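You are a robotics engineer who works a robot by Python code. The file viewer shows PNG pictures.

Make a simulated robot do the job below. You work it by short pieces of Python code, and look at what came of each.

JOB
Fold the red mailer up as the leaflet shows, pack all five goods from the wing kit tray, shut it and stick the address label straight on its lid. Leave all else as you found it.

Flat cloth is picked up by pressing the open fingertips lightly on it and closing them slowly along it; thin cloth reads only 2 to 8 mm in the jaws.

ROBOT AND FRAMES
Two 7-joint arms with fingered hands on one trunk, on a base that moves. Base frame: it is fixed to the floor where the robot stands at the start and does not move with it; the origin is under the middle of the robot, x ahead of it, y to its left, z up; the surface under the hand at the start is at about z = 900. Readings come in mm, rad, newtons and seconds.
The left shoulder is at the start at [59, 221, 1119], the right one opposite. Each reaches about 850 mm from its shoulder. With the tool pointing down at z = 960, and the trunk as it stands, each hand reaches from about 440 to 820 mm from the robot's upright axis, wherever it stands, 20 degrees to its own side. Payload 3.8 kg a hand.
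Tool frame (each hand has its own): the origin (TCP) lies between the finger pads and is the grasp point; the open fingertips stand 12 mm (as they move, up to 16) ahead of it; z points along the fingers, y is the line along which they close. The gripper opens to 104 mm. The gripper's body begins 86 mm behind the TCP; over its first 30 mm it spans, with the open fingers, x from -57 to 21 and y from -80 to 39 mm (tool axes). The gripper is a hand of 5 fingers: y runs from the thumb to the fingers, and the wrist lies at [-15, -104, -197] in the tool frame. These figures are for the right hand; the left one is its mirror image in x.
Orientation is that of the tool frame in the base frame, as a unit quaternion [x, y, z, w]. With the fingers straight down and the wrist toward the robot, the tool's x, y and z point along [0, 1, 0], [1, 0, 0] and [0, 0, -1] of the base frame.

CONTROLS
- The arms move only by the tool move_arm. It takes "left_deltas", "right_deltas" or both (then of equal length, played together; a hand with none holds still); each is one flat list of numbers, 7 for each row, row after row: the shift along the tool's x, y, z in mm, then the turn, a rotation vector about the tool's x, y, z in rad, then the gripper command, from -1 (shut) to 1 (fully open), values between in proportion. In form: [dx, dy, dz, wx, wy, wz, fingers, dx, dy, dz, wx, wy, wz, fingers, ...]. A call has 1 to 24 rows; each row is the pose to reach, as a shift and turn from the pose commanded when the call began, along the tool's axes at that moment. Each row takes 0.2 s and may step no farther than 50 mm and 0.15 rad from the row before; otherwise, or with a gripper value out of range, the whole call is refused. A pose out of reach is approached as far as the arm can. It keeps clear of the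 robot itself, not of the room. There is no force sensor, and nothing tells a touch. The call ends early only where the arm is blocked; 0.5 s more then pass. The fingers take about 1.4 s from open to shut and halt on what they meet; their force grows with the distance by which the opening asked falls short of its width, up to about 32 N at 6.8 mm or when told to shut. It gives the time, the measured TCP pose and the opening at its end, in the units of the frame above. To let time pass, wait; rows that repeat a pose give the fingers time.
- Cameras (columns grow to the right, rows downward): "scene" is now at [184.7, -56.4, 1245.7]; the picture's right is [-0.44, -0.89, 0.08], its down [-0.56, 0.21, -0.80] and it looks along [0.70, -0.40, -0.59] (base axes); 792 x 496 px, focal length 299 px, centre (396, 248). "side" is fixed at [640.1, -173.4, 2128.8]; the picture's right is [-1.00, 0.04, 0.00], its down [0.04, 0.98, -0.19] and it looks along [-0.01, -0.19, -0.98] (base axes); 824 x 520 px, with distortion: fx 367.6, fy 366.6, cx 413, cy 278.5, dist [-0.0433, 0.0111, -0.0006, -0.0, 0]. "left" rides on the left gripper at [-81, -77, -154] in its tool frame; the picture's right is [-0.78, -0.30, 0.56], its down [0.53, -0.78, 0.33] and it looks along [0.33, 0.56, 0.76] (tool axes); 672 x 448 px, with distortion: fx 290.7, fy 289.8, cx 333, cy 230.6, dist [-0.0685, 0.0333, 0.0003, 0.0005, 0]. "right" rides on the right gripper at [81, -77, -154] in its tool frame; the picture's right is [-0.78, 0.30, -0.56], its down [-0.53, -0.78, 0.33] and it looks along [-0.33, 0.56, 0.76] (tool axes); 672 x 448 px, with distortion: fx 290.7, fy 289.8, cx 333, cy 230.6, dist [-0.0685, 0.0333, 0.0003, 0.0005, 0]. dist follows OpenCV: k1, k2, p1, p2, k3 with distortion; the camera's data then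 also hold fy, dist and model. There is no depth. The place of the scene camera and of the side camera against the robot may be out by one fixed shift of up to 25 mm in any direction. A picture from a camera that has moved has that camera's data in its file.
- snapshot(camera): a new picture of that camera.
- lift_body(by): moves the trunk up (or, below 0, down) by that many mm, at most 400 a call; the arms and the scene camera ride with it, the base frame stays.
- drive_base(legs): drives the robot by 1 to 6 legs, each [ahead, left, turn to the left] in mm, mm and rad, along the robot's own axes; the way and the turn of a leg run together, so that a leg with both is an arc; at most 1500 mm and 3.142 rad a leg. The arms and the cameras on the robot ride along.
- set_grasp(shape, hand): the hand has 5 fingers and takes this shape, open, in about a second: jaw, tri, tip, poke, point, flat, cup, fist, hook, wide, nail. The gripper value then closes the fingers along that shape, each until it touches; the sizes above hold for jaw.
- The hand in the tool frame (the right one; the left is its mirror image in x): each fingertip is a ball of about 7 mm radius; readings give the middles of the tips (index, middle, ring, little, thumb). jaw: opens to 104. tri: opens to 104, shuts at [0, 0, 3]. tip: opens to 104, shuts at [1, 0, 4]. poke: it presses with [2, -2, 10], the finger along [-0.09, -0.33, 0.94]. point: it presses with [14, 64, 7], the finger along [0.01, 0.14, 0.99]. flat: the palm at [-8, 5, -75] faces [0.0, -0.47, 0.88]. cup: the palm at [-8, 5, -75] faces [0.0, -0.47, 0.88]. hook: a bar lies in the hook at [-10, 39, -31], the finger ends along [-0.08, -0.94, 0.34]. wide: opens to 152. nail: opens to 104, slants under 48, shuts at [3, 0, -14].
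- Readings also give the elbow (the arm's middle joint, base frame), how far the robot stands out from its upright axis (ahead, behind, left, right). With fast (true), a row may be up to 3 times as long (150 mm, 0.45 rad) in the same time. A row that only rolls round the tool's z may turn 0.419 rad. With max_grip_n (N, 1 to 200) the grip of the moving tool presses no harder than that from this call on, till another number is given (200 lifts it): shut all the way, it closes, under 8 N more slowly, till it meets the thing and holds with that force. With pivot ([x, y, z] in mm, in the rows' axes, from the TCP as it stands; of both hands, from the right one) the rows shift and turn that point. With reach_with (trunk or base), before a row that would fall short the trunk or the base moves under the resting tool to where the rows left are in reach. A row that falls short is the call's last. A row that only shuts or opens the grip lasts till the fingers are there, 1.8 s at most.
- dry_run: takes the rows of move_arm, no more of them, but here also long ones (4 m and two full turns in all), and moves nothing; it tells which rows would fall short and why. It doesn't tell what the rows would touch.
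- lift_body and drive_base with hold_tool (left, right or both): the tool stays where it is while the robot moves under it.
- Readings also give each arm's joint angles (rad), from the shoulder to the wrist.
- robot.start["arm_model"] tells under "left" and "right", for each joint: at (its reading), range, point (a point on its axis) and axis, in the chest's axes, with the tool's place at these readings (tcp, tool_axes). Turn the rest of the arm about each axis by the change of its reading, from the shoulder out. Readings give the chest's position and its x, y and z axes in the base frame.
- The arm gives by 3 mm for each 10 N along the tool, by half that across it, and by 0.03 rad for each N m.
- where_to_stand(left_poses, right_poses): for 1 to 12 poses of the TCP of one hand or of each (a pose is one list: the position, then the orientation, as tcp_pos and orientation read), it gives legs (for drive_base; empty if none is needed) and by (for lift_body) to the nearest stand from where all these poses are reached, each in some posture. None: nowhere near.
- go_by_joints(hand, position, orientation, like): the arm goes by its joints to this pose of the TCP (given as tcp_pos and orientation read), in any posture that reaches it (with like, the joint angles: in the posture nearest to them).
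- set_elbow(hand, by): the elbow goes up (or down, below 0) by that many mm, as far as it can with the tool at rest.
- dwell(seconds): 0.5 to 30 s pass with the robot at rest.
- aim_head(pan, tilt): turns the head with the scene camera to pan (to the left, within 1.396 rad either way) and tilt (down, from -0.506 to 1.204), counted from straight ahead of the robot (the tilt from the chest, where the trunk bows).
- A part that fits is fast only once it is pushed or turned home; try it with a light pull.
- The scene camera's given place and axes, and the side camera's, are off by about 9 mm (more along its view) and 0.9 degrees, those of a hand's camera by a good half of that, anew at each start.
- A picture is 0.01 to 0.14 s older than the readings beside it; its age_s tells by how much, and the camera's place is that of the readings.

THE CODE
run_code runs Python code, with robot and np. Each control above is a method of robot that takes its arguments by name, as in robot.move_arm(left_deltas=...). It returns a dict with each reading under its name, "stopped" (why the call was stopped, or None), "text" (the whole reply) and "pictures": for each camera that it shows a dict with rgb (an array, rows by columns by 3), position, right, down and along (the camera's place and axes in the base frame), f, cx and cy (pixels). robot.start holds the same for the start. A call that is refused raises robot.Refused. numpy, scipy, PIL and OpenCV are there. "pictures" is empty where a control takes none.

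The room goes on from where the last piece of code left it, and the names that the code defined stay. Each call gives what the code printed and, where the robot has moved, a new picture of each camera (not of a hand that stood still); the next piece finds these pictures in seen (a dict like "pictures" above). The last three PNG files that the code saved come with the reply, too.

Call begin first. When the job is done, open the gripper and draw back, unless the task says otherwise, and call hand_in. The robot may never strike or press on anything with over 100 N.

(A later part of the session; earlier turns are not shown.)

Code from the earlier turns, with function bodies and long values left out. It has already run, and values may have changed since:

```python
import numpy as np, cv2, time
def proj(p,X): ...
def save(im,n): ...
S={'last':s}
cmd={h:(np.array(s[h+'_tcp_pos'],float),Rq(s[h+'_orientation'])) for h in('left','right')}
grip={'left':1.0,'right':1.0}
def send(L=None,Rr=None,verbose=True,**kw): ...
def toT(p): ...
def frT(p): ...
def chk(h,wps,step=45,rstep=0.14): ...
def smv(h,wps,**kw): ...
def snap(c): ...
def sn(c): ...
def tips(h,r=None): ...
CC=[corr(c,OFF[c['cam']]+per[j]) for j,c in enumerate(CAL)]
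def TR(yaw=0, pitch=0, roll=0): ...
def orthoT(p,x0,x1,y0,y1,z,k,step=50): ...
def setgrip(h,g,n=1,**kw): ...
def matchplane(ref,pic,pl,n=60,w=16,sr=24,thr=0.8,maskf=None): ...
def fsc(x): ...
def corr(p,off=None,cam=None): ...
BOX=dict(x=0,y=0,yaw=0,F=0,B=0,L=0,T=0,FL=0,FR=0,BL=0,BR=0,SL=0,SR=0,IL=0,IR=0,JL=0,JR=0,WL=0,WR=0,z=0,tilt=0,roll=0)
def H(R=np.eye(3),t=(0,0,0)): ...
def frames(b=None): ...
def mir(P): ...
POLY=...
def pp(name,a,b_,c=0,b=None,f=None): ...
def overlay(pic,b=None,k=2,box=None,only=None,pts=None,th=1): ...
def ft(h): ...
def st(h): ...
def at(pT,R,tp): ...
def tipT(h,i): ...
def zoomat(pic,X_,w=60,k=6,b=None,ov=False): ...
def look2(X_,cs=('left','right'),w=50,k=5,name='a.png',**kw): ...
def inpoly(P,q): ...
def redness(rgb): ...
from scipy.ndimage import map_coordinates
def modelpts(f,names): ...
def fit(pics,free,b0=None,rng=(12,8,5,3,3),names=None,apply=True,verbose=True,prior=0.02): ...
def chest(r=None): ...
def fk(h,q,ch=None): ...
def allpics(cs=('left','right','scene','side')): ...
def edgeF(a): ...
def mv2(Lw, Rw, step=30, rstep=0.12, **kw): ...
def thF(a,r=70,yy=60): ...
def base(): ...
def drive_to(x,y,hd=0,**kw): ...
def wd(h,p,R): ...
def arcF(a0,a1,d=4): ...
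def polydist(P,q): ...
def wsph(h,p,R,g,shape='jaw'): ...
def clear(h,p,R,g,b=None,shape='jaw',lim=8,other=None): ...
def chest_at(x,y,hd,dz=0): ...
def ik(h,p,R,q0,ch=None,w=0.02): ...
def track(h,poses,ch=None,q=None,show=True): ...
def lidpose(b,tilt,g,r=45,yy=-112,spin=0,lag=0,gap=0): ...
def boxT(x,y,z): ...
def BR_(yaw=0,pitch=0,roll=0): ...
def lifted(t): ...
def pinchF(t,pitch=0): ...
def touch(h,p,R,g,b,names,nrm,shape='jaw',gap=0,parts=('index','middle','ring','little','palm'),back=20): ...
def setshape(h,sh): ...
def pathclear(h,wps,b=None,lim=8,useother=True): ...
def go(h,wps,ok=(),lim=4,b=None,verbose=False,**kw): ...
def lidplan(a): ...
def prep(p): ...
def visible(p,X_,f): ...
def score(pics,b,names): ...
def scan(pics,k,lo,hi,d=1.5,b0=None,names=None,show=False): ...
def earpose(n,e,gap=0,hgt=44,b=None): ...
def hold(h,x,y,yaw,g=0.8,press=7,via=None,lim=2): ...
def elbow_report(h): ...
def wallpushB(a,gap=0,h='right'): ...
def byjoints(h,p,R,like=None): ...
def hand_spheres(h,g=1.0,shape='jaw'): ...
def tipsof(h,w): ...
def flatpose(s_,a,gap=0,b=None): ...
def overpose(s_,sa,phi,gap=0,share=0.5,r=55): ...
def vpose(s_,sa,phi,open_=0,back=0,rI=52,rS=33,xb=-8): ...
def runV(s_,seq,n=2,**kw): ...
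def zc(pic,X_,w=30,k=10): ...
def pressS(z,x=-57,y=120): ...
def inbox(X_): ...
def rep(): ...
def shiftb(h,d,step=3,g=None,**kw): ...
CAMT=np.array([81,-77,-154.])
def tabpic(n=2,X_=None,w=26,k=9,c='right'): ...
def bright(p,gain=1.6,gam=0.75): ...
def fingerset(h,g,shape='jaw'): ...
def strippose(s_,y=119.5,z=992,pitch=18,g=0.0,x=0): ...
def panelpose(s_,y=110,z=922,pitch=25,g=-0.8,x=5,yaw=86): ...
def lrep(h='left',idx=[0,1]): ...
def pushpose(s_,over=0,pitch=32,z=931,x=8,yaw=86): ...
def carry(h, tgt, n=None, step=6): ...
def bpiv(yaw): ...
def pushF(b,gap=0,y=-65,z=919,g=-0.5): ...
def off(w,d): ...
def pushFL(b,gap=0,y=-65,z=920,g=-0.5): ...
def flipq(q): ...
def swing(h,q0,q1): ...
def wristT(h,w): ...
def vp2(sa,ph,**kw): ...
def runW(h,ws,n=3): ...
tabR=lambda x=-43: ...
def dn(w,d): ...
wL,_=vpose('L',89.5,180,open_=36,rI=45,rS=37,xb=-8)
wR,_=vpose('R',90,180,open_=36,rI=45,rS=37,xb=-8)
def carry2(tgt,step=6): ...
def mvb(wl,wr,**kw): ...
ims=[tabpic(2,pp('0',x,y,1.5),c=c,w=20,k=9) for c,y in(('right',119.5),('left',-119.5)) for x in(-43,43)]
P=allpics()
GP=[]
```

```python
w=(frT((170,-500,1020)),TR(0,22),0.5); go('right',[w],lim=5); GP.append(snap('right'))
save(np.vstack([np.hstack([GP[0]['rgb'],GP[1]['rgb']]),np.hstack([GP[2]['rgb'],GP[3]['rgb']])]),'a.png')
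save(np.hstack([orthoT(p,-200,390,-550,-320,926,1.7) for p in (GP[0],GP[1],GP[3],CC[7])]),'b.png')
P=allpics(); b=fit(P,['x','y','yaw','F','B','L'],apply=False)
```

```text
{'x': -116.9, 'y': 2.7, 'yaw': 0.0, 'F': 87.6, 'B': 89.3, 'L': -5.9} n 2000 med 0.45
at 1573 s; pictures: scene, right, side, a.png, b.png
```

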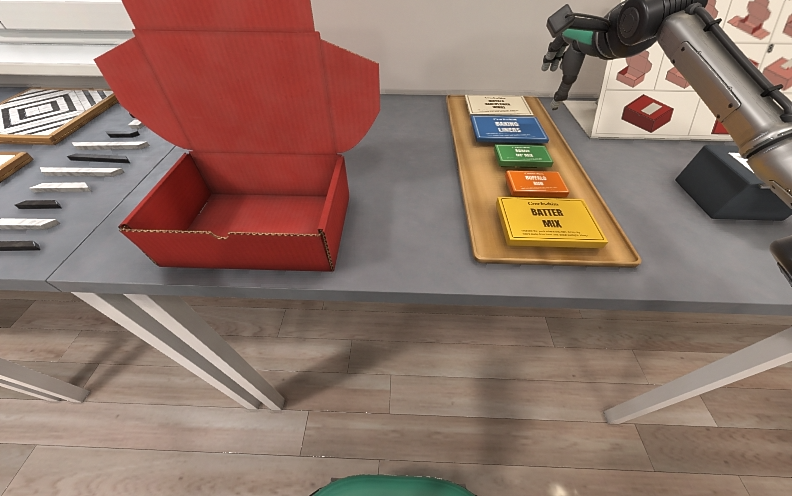

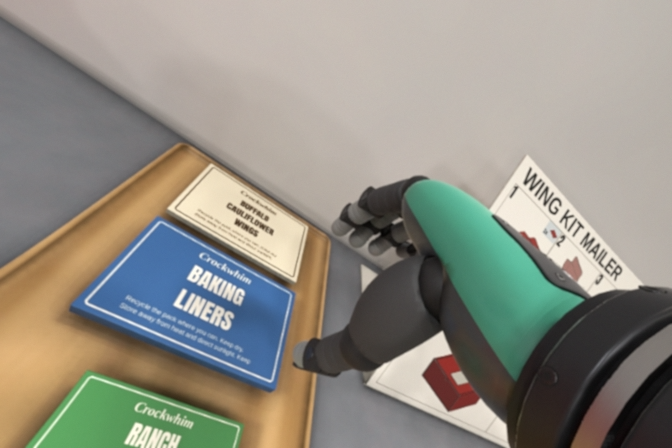

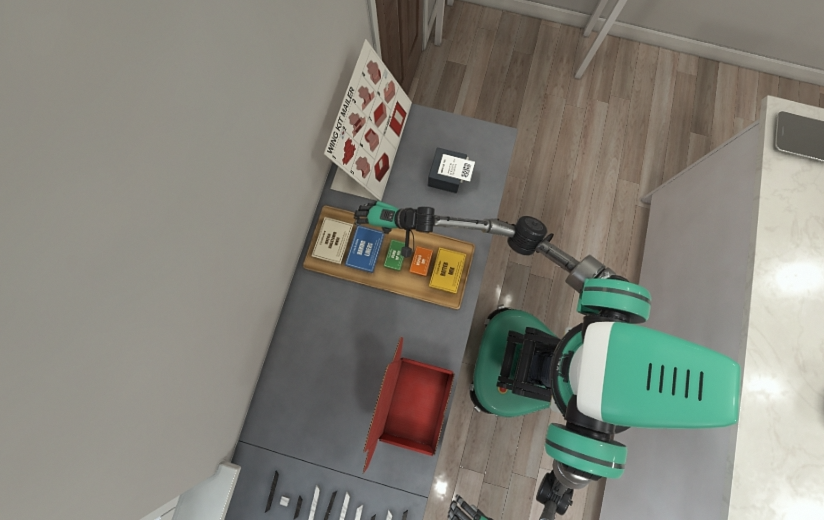

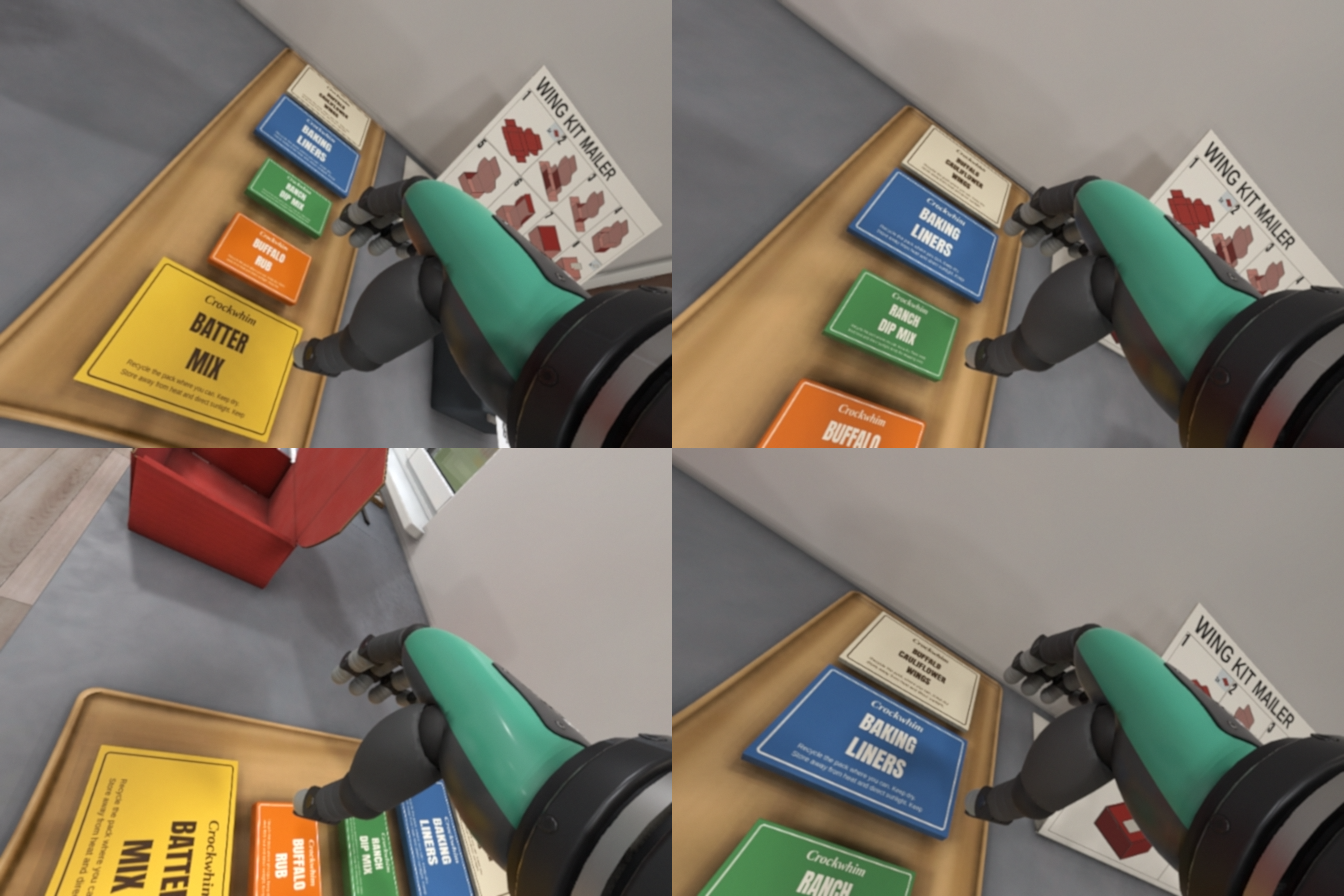

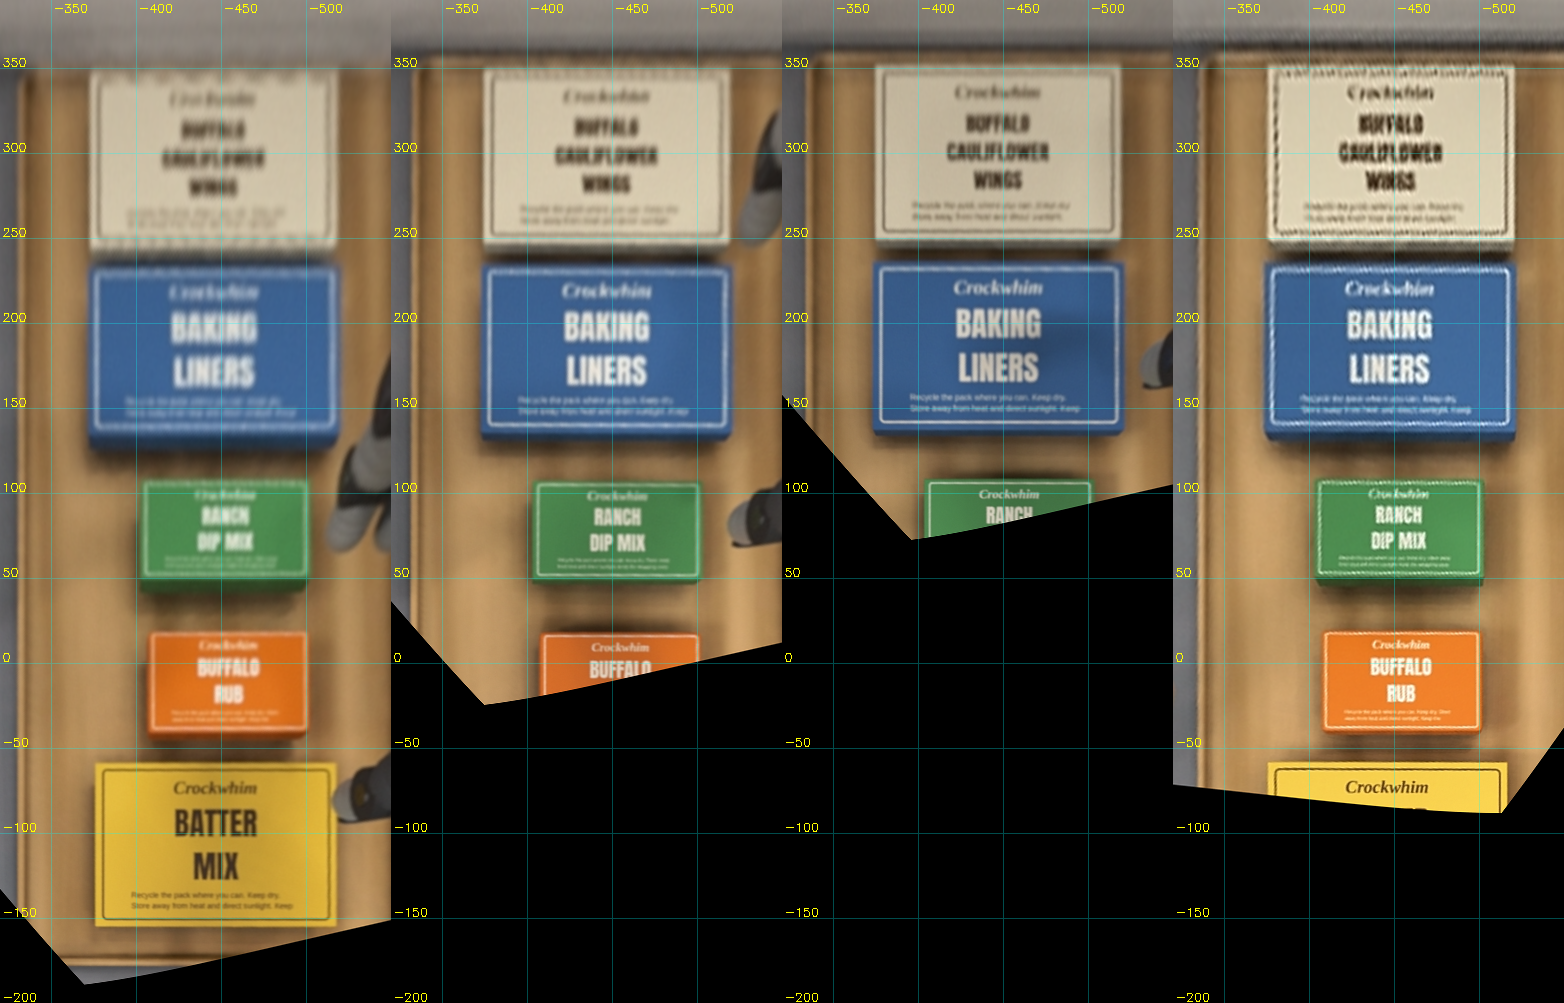

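```python
G={'yellow':[-155,-59,-518,-376,928],'orange':[-41,19,-501,-407,928],'green':[50,108,-502,-403,927],'blue':[137,237,-521,-373,924],'beige':[249,352,-520,-374,920.5]}
SC=snap('scene')
def samp(p,X_):
    u=proj(p,X_.reshape(-1,3)); d=X_.reshape(-1,3)-p['position']; ok=(d@p['along']>20)&(np.hypot(d@p['right'],d@p['down'])<1.6*(d@p['along']))
    o=np.stack([map_coordinates(p['rgb'][...,c].astype(float),[u[:,1],u[:,0]],order=1,cval=np.nan) for c in range(3)],1); o[~ok]=np.nan
    return o.reshape(X_.shape[:-1]+(3,))
def gridT(xs,ys,z):
    X_,Y_=np.meshgrid(xs,ys,indexing='ij'); return frT(np.c_[X_.ravel(),Y_.ravel(),np.full(X_.size,z)]).reshape(X_.shape+(3,))
print(frT(np.array([[0,0,900.],[1,1,900]])))
from scipy.ndimage import gaussian_filter
views=GP+CC[:14]
for n,(x0,x1,y0,y1,z) in G.items():
    xs=np.arange(x0+6,x1-6,1.); ys=np.arange(y0+10,y1-10,1.); zs=np.arange(z-6,z+6.1,0.5)
    good=[p for p in views if not np.isnan(samp(p,gridT(xs,ys,z))).any()]
    sc=[]
    for zz in zs:
        I=[gaussian_filter(samp(p,gridT(xs,ys,zz))[...,1],1.0) for p in good]; I=[i-gaussian_filter(i,6) for i in I]; I=np.array([np.nan_to_num((i-i.mean())/i.std()).ravel() for i in I])
        C=I@I.T/I.shape[1]; sc.append(C[np.triu_indices(len(I),1)].mean())
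    print(n,len(good),zs[np.argmax(sc)],np.max(sc).round(2)); G[n][4]=float(zs[np.argmax(sc)])
def cub(g,zb):
    x0,x1,y0,y1,z=g; c=[(x0,y0),(x1,y0),(x1,y1),(x0,y1)]; E=[]
    for i in range(4):
        a,b=c[i],c[(i+1)%4]; E+=[((*a,z),(*b,z)),((*a,zb),(*b,zb)),((*a,z),(*a,zb))]
    return E
def drawE(p,E,k=4,box=None):
    im=cv2.resize(p['rgb'],None,fx=k,fy=k,interpolation=cv2.INTER_CUBIC)
    for a,b in E:
        X_=frT(np.linspace(np.array(a,float),np.array(b,float),8)); u=(proj(p,X_)+0.5)*k-0.5
        cv2.polylines(im,[(u*16).astype(np.int32)],False,(255,0,255),1,cv2.LINE_AA,4)
    return im[box[1]*k:box[3]*k,box[0]*k:box[2]*k] if box else im
E=[e for g in G.values() for e in cub(g,908)]
save(drawE(SC,E,7,(440,85,650,275)),'a.png')
save(drawE(GP[0],E,3,(50,40,400,448)),'b.png')
```

```text
[[747.478 -43.884 900.   ]
 [748.73  -43.227 900.   ]]
yellow 4 929.0 0.93
orange 10 927.5 0.96
green 12 927.0 0.94
blue 13 923.5 0.9
beige 17 920.5 0.69
at 1573 s; pictures: a.png, b.png
```

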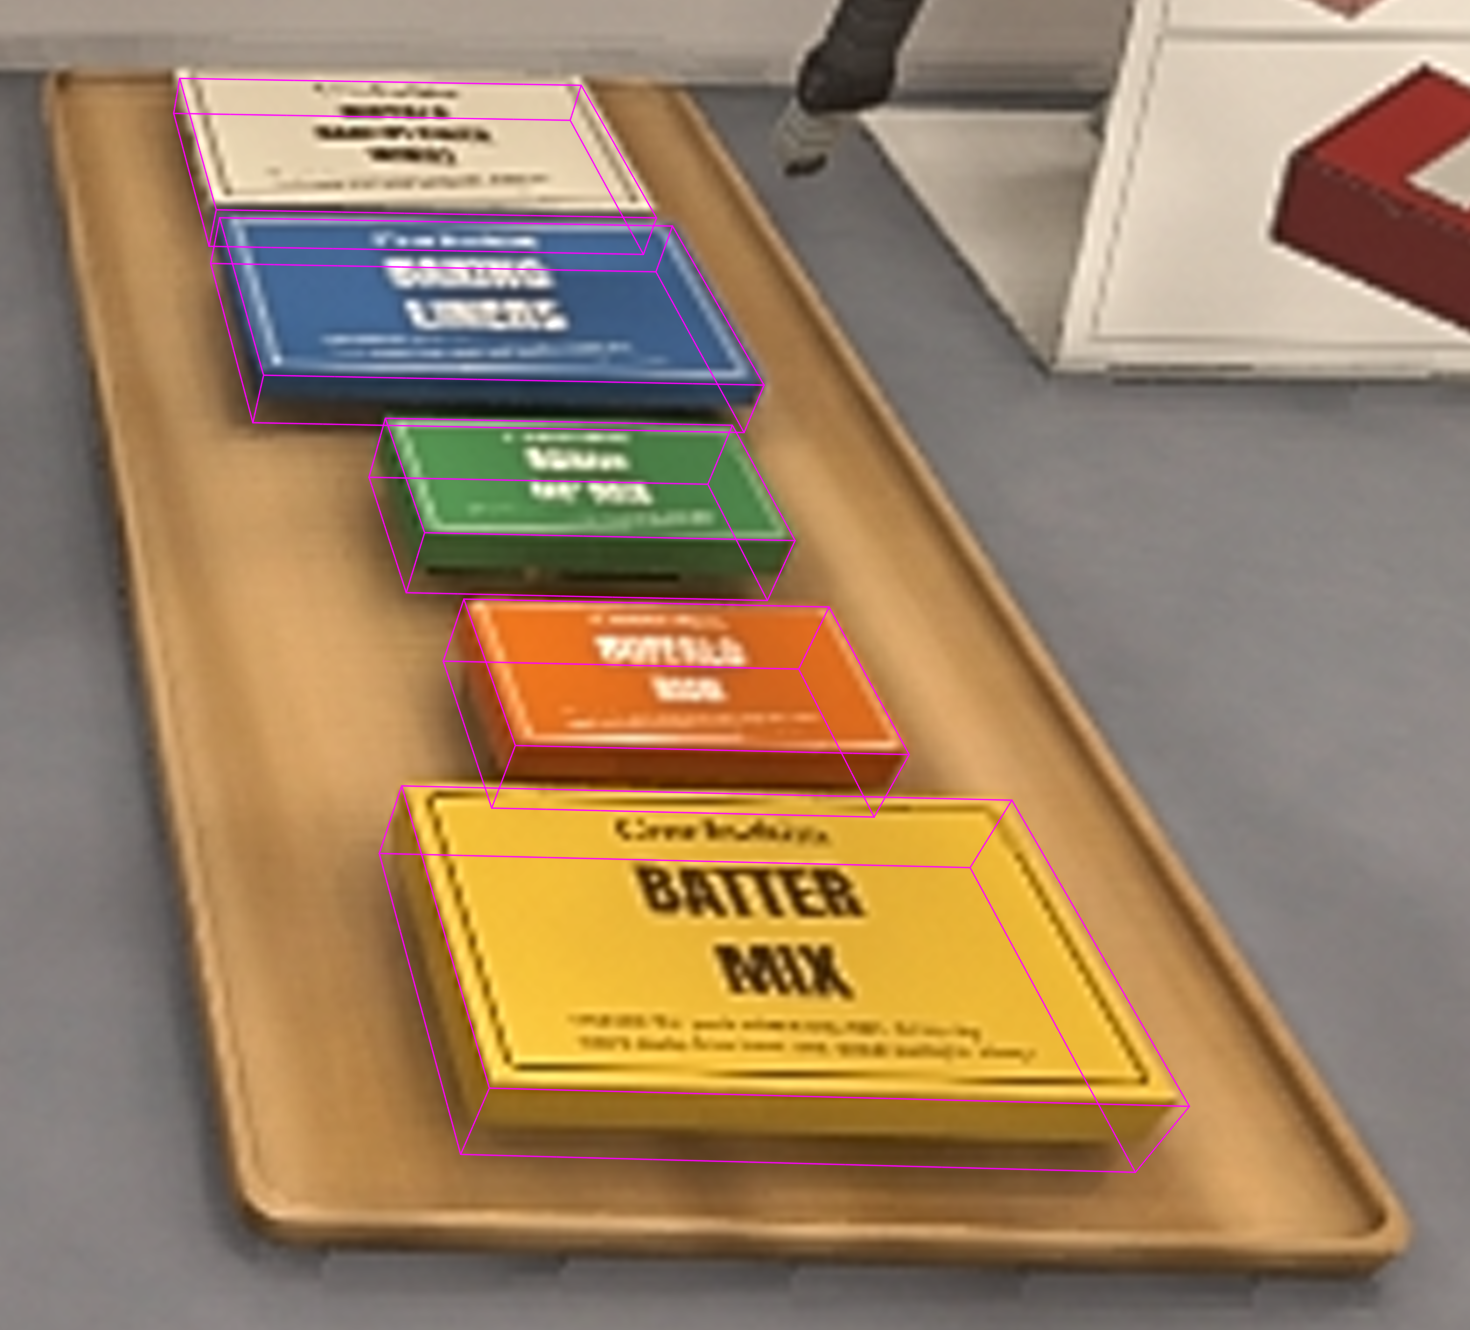

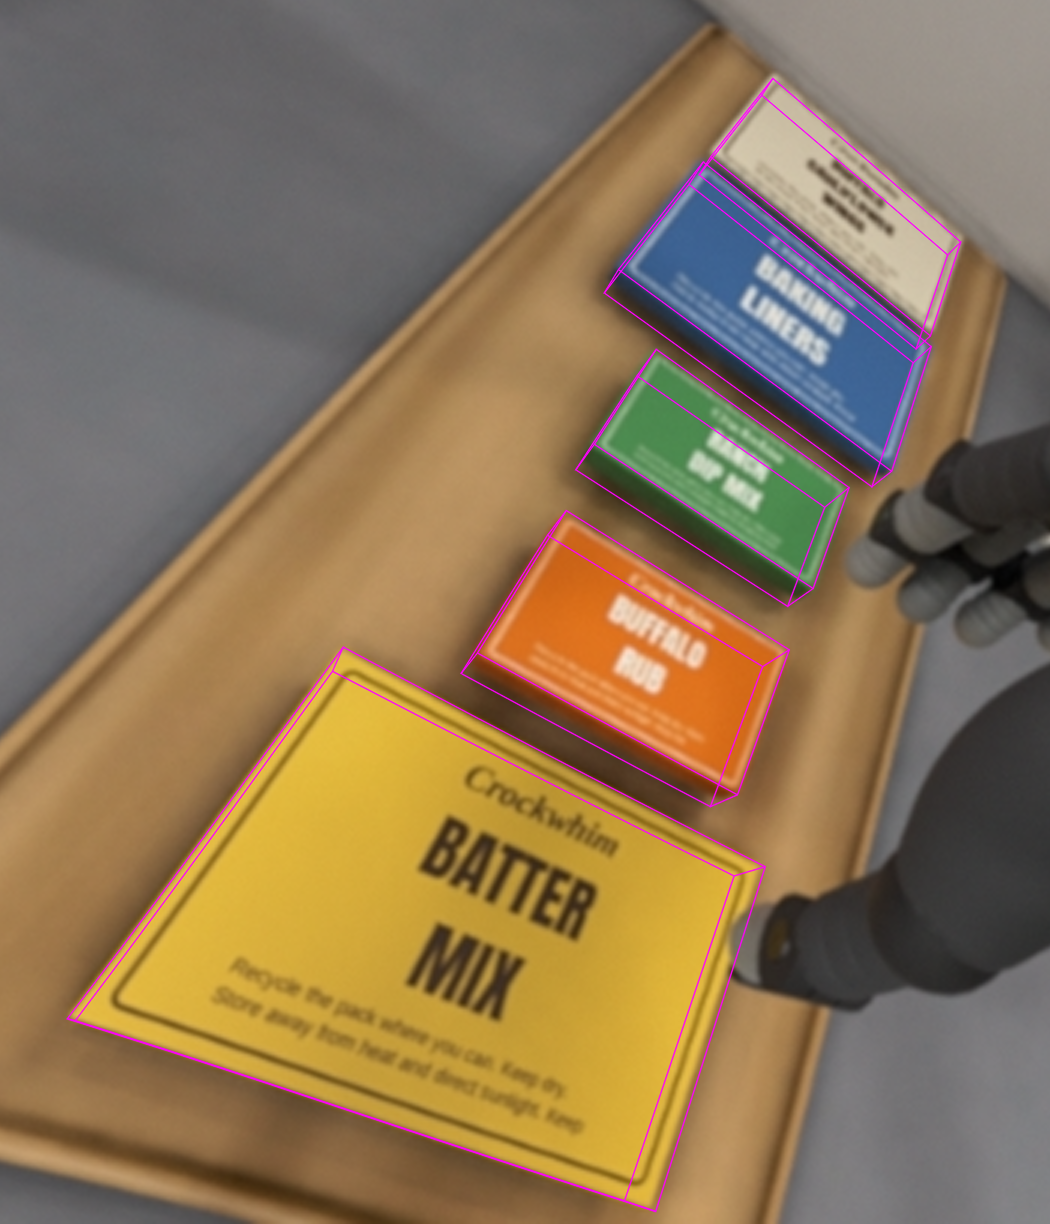

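```python
w1=(frT((-90,-400,1030)),TR(-10,30),0.5); w2=(frT((-150,-385,985)),TR(-30,62),-0.5)
print(wd('right',*w2[:2]),toT(w2[0]+w2[1]@CAMT).round(),wristT('right',w2),chk('right',[w1,w2]))
r_=track('right',[w1[:2],w2[:2]])
go('right',[w1,w2],lim=5); elbow_report('right')
LV=snap('right')
save(zc(LV,frT((-20,-440,920)),130,5),'a.png')
```

```text
305.2434760347148 [-259. -229.  989.] [-350. -287.  986.] (True, 'every row is in reach\nright fingertips at the last pose, as now bent (base frame): [[511.0, -381.0, 1024.0], [499.0, -392.0, 1024.0], [484.0, -402.0, 1026.0], [466.0, -402.0, 1034.0], [477.0, -352.0, 942.0]]')
[ 1.01  0.86 -0.78  2.35  0.23 -1.63  1.11] 0.0 elbow [-396. -657. 1011.] wrist [-279. -382. 1149.]
[ 0.9   0.68 -1.36  2.31 -0.95 -1.99  1.33] 0.1 elbow [-396. -611.  953.] wrist [-351. -287.  985.]
right elbow [-404. -611.  945.] wrist [-351. -288.  984.] [0.845, 0.679, -1.319, 2.316, -0.977, -1.953, 1.309]
at 1577 s; pictures: scene, right, side, a.png
```

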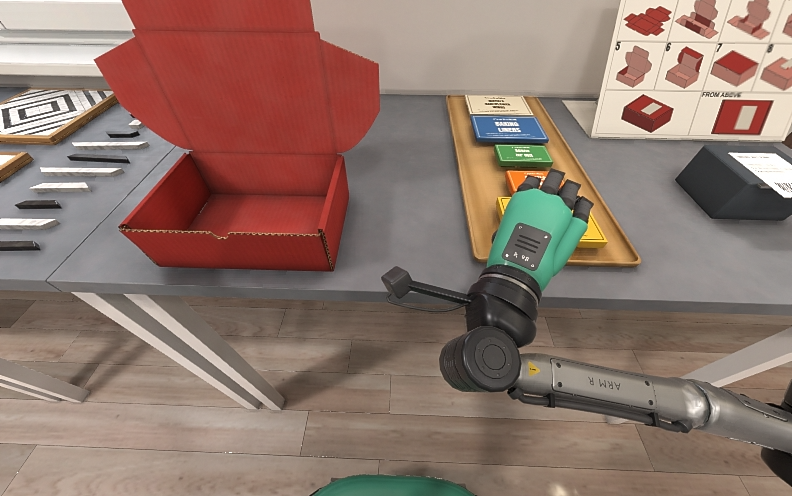

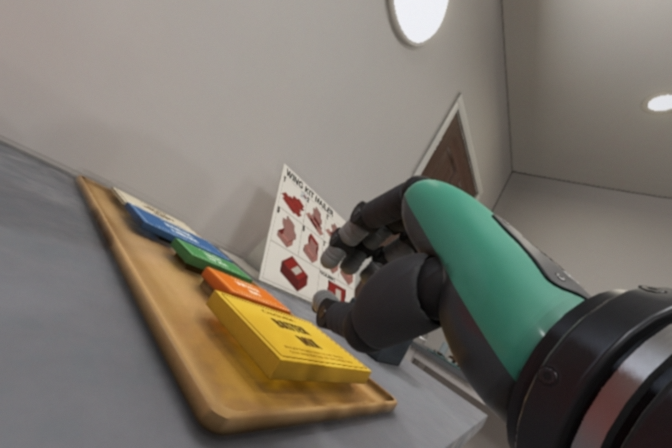

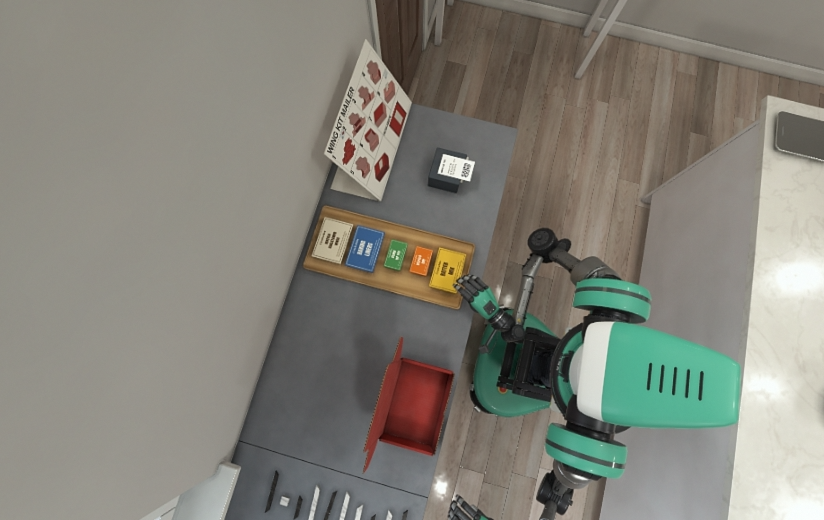

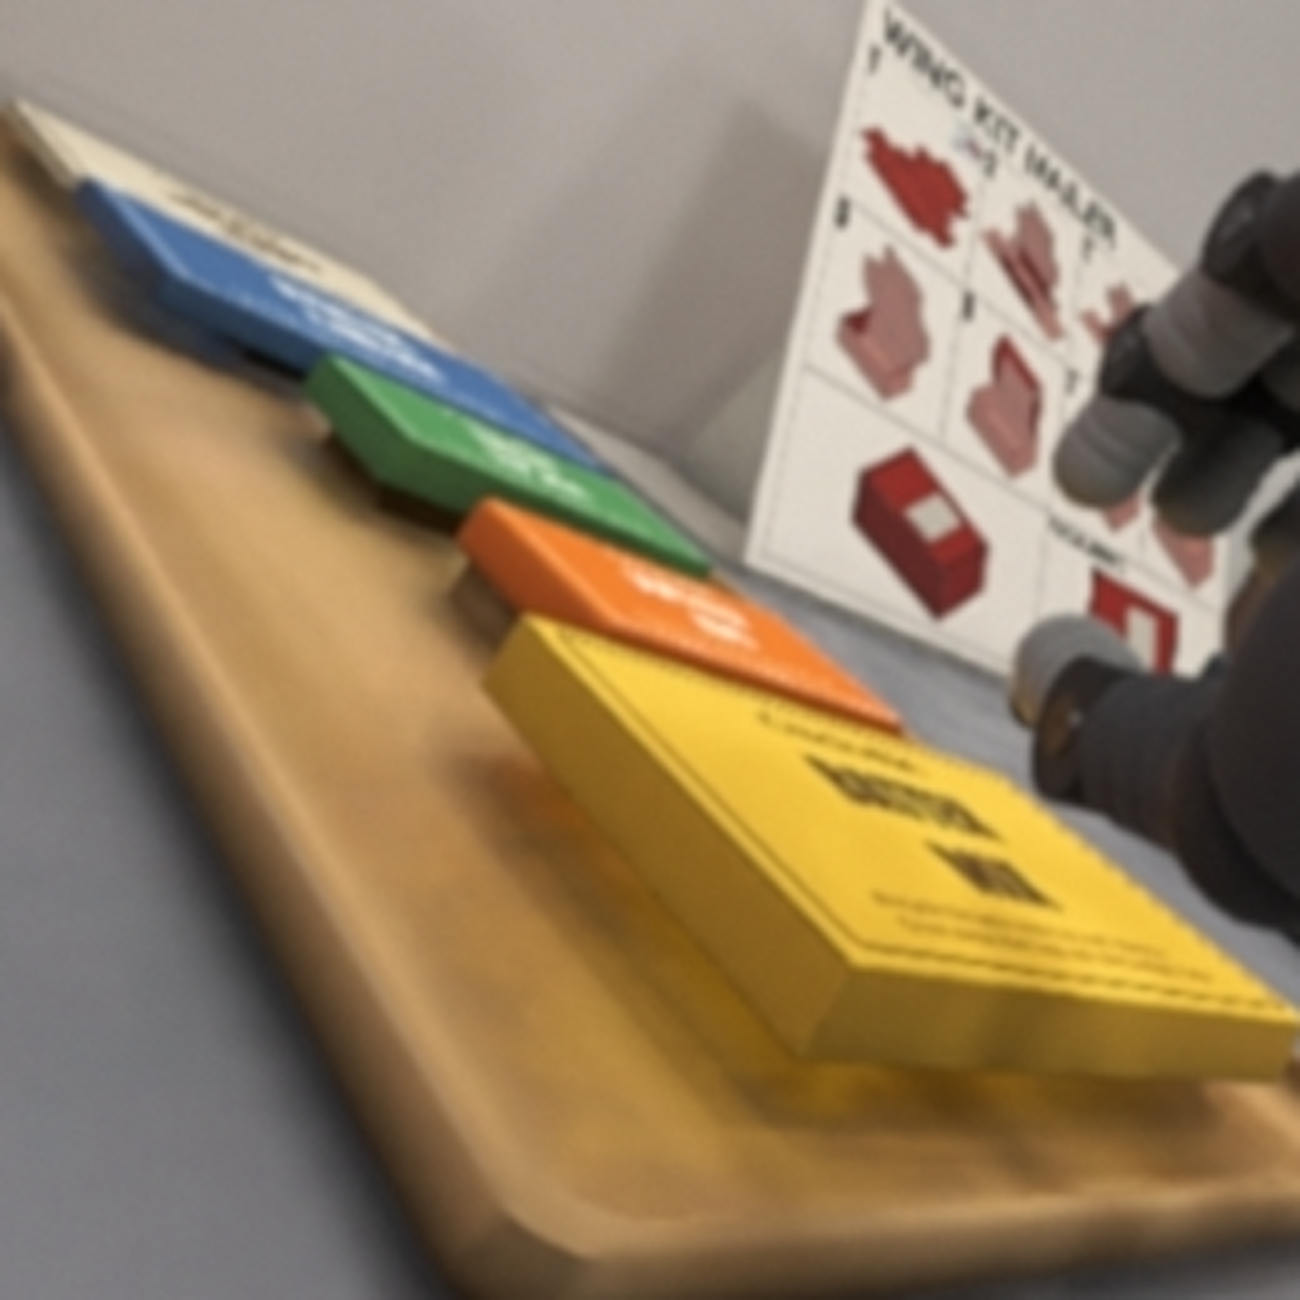

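```python
go('right',[w1,(frT((-60,-420,1030)),TR(20,10),0.5)],lim=5)
ims=[]
for n,pic in (('yellow',GP[0]),('orange',GP[0]),('green',GP[1]),('blue',GP[3]),('beige',GP[3])):
    x0,x1,y0,y1,z=G[n]; xm,ym=(x0+x1)/2,(y0+y1)/2
    def edges(ax):
        out=[]
        for e in ((x0,x1) if ax==0 else (y0,y1)):
            vals=[]
            for p in GP+CC[:14]:
                t=np.arange(e-5,e+5.01,0.25)
                X_=gridT(t,np.linspace(y0+12,y1-12,25),z) if ax==0 else gridT(np.linspace(x0+10,x1-10,25),t,z).transpose(1,0,2)
                s=samp(p,X_)
                c=toT(p['position']); far=(e-c[ax])*(e-(xm,ym)[ax])>-20*abs(e-(xm,ym)[ax])/30
                if np.isnan(s).any() or not far or np.linalg.norm(c-[xm,ym,z])>450: continue
                s=np.median(s,1); ch=s/s.sum(1,keepdims=True); g=np.linalg.norm(np.gradient(gaussian_filter(ch,(2,0)),axis=0),axis=1)
                vals.append(t[np.argmax(g)])
            out.append((e,np.round(np.median(vals),1) if vals else None,len(vals)))
        return out
    print(n,z,edges(0),edges(1))
E=[e for g in G.values() for e in cub(g,915.5)]
save(drawE(LV,E,5,(90,160,390,420)),'a.png')
```

```text
yellow 929.0 [(-155, np.float64(-156.0), 1), (-59, np.float64(-62.0), 7)] [(-518, np.float64(-517.6), 2), (-376, np.float64(-380.0), 5)]
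orange 927.5 [(-41, None, 0), (19, np.float64(16.0), 10)] [(-501, np.float64(-497.8), 4), (-407, np.float64(-411.0), 7)]
green 927.0 [(50, None, 0), (108, np.float64(108.2), 13)] [(-502, np.float64(-502.5), 5), (-403, np.float64(-403.2), 7)]
blue 923.5 [(137, None, 0), (237, np.float64(240.2), 7)] [(-521, np.float64(-522.2), 5), (-373, np.float64(-372.5), 6)]
beige 920.5 [(249, None, 0), (352, np.float64(354.6), 2)] [(-520, np.float64(-522.8), 2), (-374, np.float64(-372.8), 2)]
at 1580 s; pictures: scene, right, side, a.png
```

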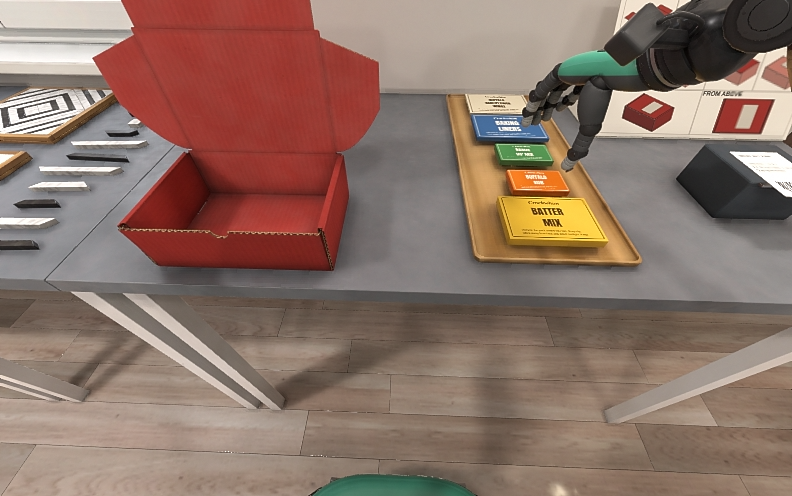

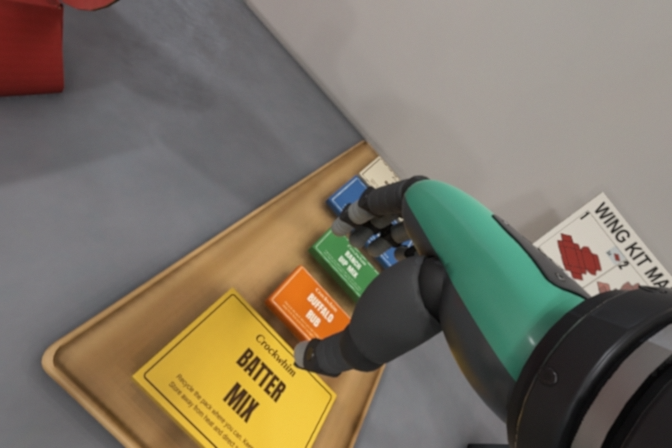

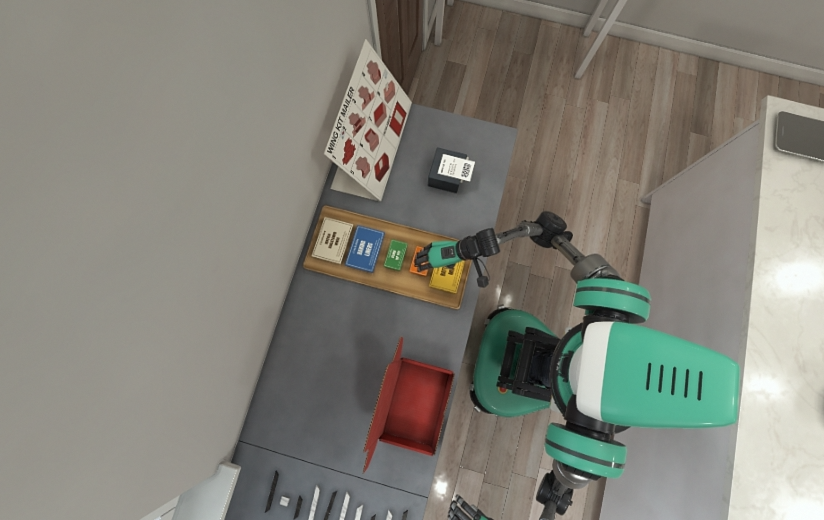

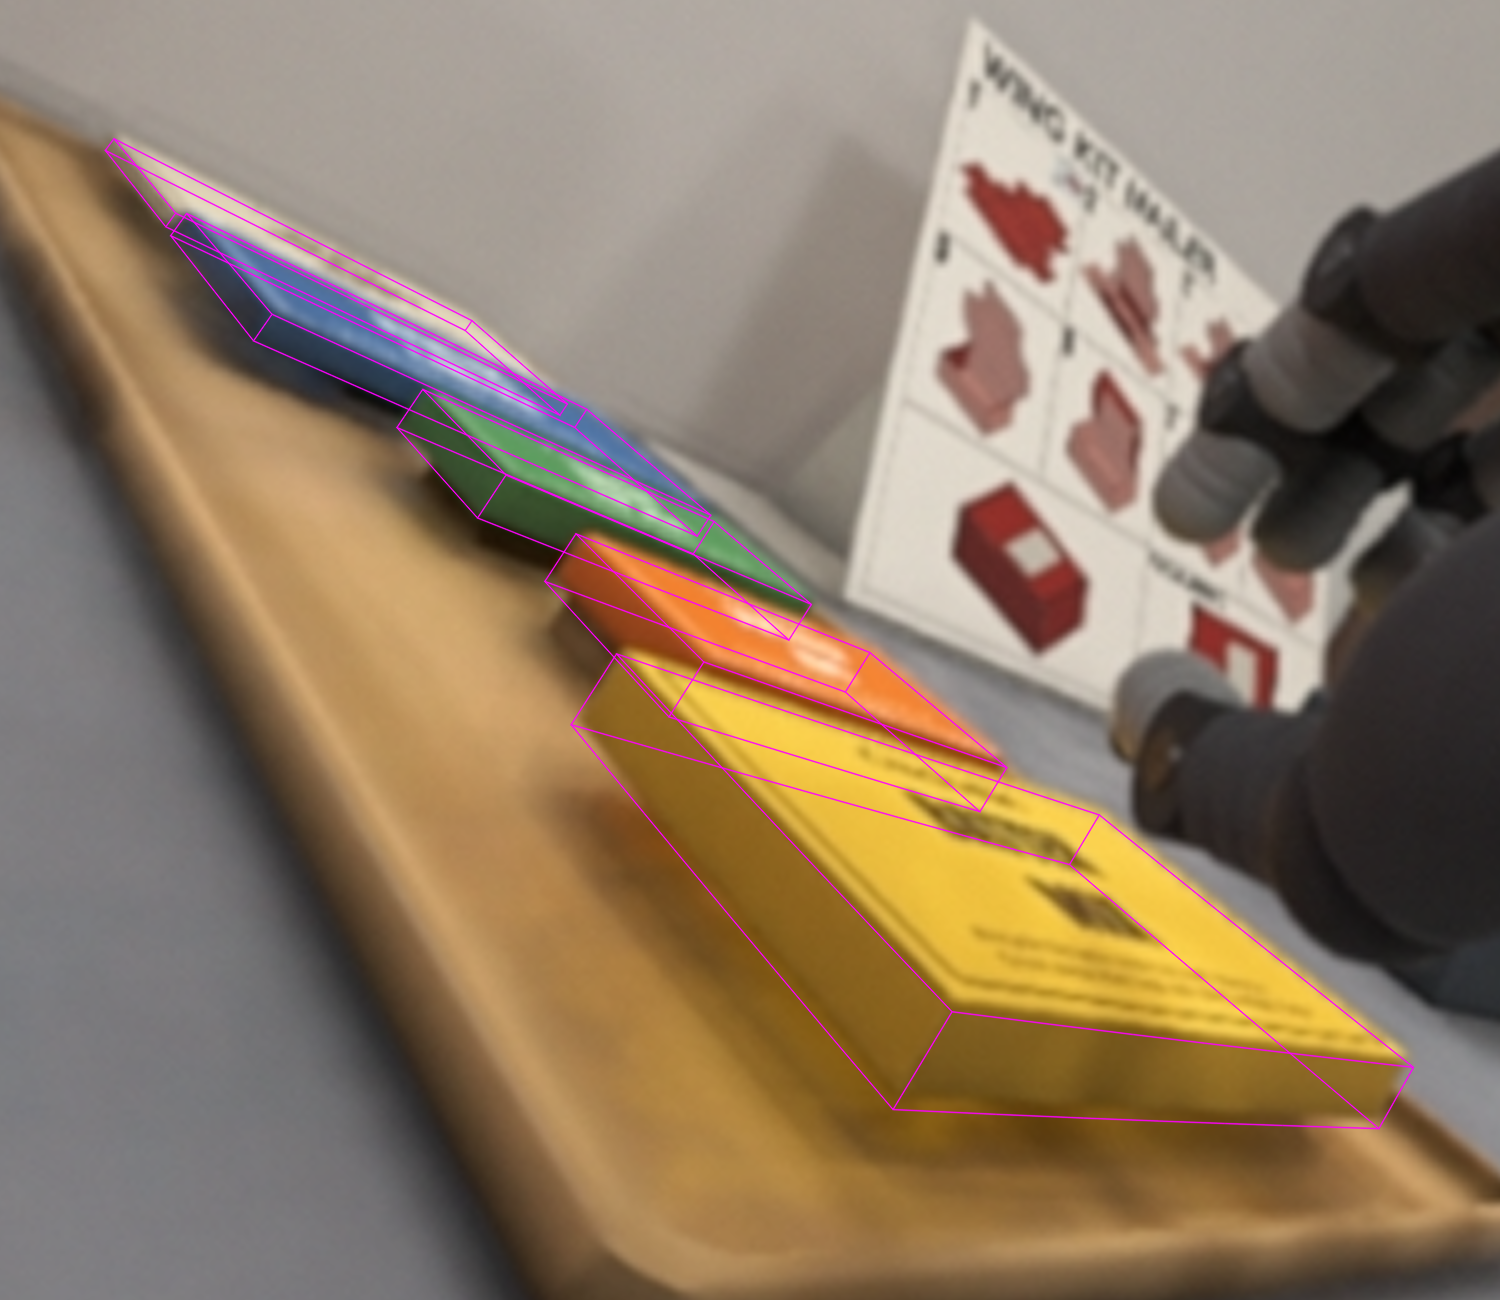

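```python
G['blue']=[138,239,-521.5,-373,923.5]; G['beige']=[251,354.5,-521.5,-373.5,920.5]
drive_to(-545,-150,0)
print(toT(cmd['right'][0]),toT(cmd['left'][0])); elbow_report('right')
setshape('right','wide')
WT={}
for g in (1,0.8,0.65,0.5,0.35,0.2):
    setgrip('right',g,3,verbose=False); WT[g]=ft('right'); print(g,S['last'].get('right_opening',[ (k,v) for k,v in S['last'].items() if 'open' in k or 'width' in k]),ft('right').tolist())
P=allpics(); b=fit(P,['x','y','yaw','F','B','L'])
```

```text
base [-547.  -147.6    0.2] None
[  10.024 -341.483 1030.8  ] [-246.006  287.85  1052.4  ]
right elbow [-314. -568. 1003.] wrist [-113. -404. 1206.] [0.998, 0.773, -0.421, 1.983, 0.934, -1.496, 0.33]
1 [('left_width', 50.4), ('right_width', 151.8)] [[6.1, 82.6, -14.2], [-11.3, 83.1, -13.2], [-28.1, 85.1, -17.0], [-44.6, 76.0, -36.0], [0.0, -83.7, -15.4]]
0.8 [('left_width', 50.4), ('right_width', 138.6)] [[5.7, 75.5, -7.2], [-11.4, 75.6, -5.0], [-27.5, 76.3, -10.1], [-44.0, 70.3, -29.8], [0.7, -75.6, -8.2]]
0.65 [('left_width', 50.4), ('right_width', 124.0)] [[6.1, 68.8, -3.0], [-10.8, 69.8, -1.7], [-27.6, 70.1, -5.2], [-42.3, 64.2, -24.1], [-0.7, -71.6, -3.5]]
0.5 [('left_width', 50.4), ('right_width', 114.2)] [[6.2, 62.3, 0.8], [-11.4, 63.0, 2.6], [-26.7, 65.4, -3.9], [-42.8, 61.7, -23.1], [0.0, -57.5, 0.9]]
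0.35 [('left_width', 50.4), ('right_width', 103.5)] [[6.9, 57.5, 2.0], [-11.2, 57.4, 3.8], [-27.3, 59.1, -0.5], [-42.6, 56.9, -19.0], [0.4, -58.8, 1.8]]
0.2 [('left_width', 50.4), ('right_width', 91.1)] [[6.4, 50.9, 4.3], [-11.5, 52.5, 4.9], [-27.5, 52.8, -0.2], [-42.4, 52.4, -16.0], [-0.2, -49.7, 4.3]]
{'x': -117.1, 'y': 2.2, 'yaw': 0.1, 'F': 88.0, 'B': 87.9, 'L': -4.1} n 1909 med 0.49
at 1590 s; pictures: scene, right, left, side
```

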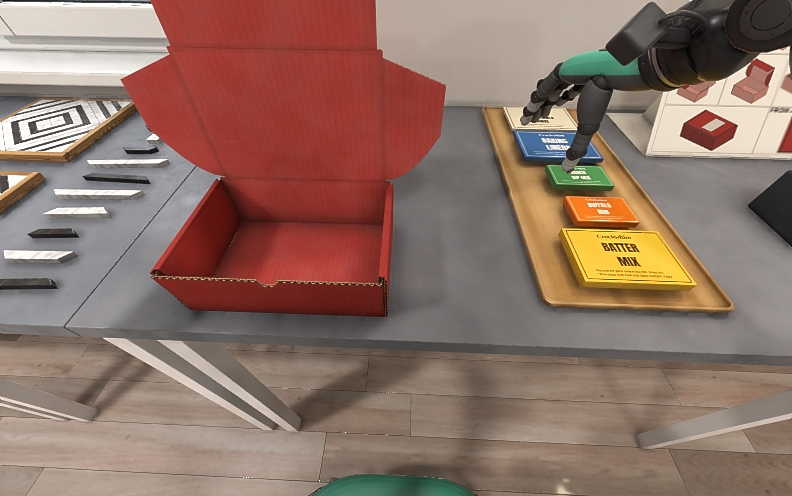

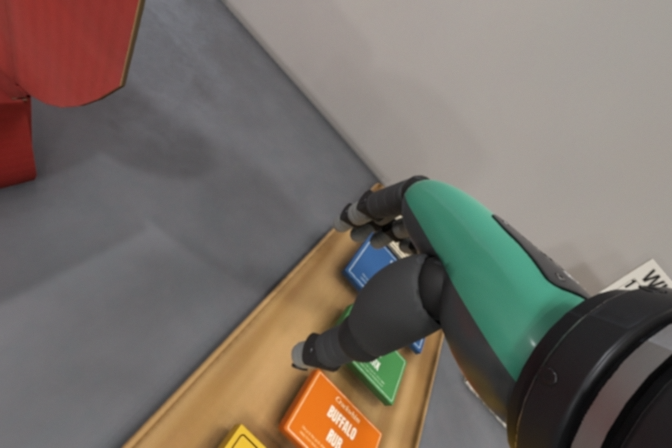

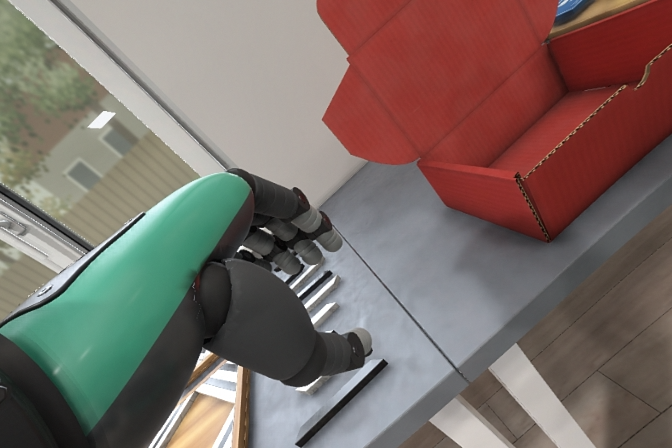

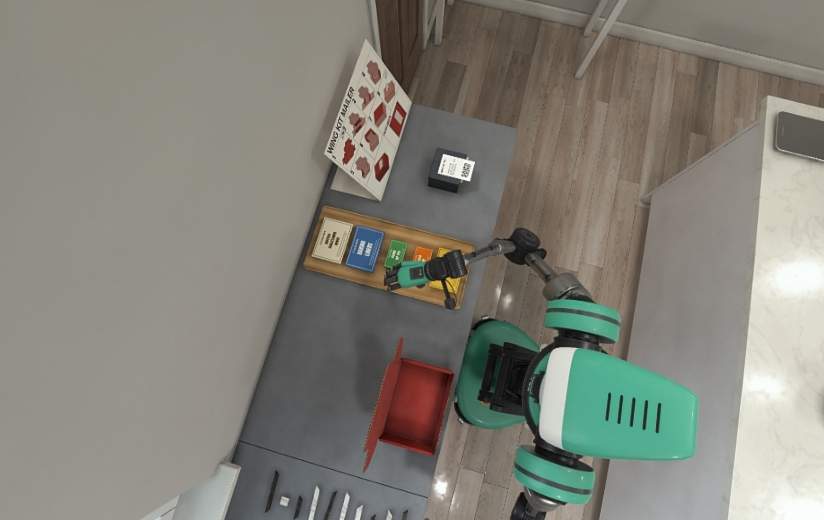

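```python
gw=lambda w: w/76-1
def cen(n): g=G[n]; return np.array([(g[0]+g[1])/2,(g[2]+g[3])/2,(g[4]+915.7)/2])
def grasp(n,yaw,dx=0,dy=0,dz=0,zt=3.3):
    c=cen(n); R=TR(yaw,0); return frT(c+[dx,dy,dz+zt])+R[:,0]*2.5,R
p,R=grasp('orange',90)
print(toT(p),round(wd('right',p,R)))
smv('right',[(p+[0,0,70],R,gw(112)),(p+[0,0,22],R,gw(112))],verbose=False); elbow_report('right')
a=snap('right'); 
smv('right',[(p,R,gw(112))],step=8,verbose=False); print(st('right')); print(toT(tips('right')).round(1))
b_=snap('right'); E=cub(G['orange'],915.7)
save(np.hstack([drawE(a,E,3,(220,160,460,420)),drawE(b_,E,3,(220,160,460,420))]),'a.png')
```

```text
[ -13.5 -454.   924.9] 529
right elbow [-309. -581. 1040.] wrist [   4. -557. 1143.] [1.15, 0.857, -0.583, 1.297, 1.693, -1.77, -1.223]
cmd [ -13.5 -454.   924.9] err [ 0.3  4.1 -1.6] tips [[6.2, 61.5, 1.2], [-10.8, 63.0, 2.0], [-0.1, -63.8, -0.2]]
[[ -19.3 -388.4  922.1]
 [  -2.3 -386.9  921.3]
 [  15.3 -387.4  925. ]
 [  29.7 -391.1  944.1]
 [ -13.2 -513.7  923.5]]
at 1594 s; pictures: scene, right, side, a.png
```

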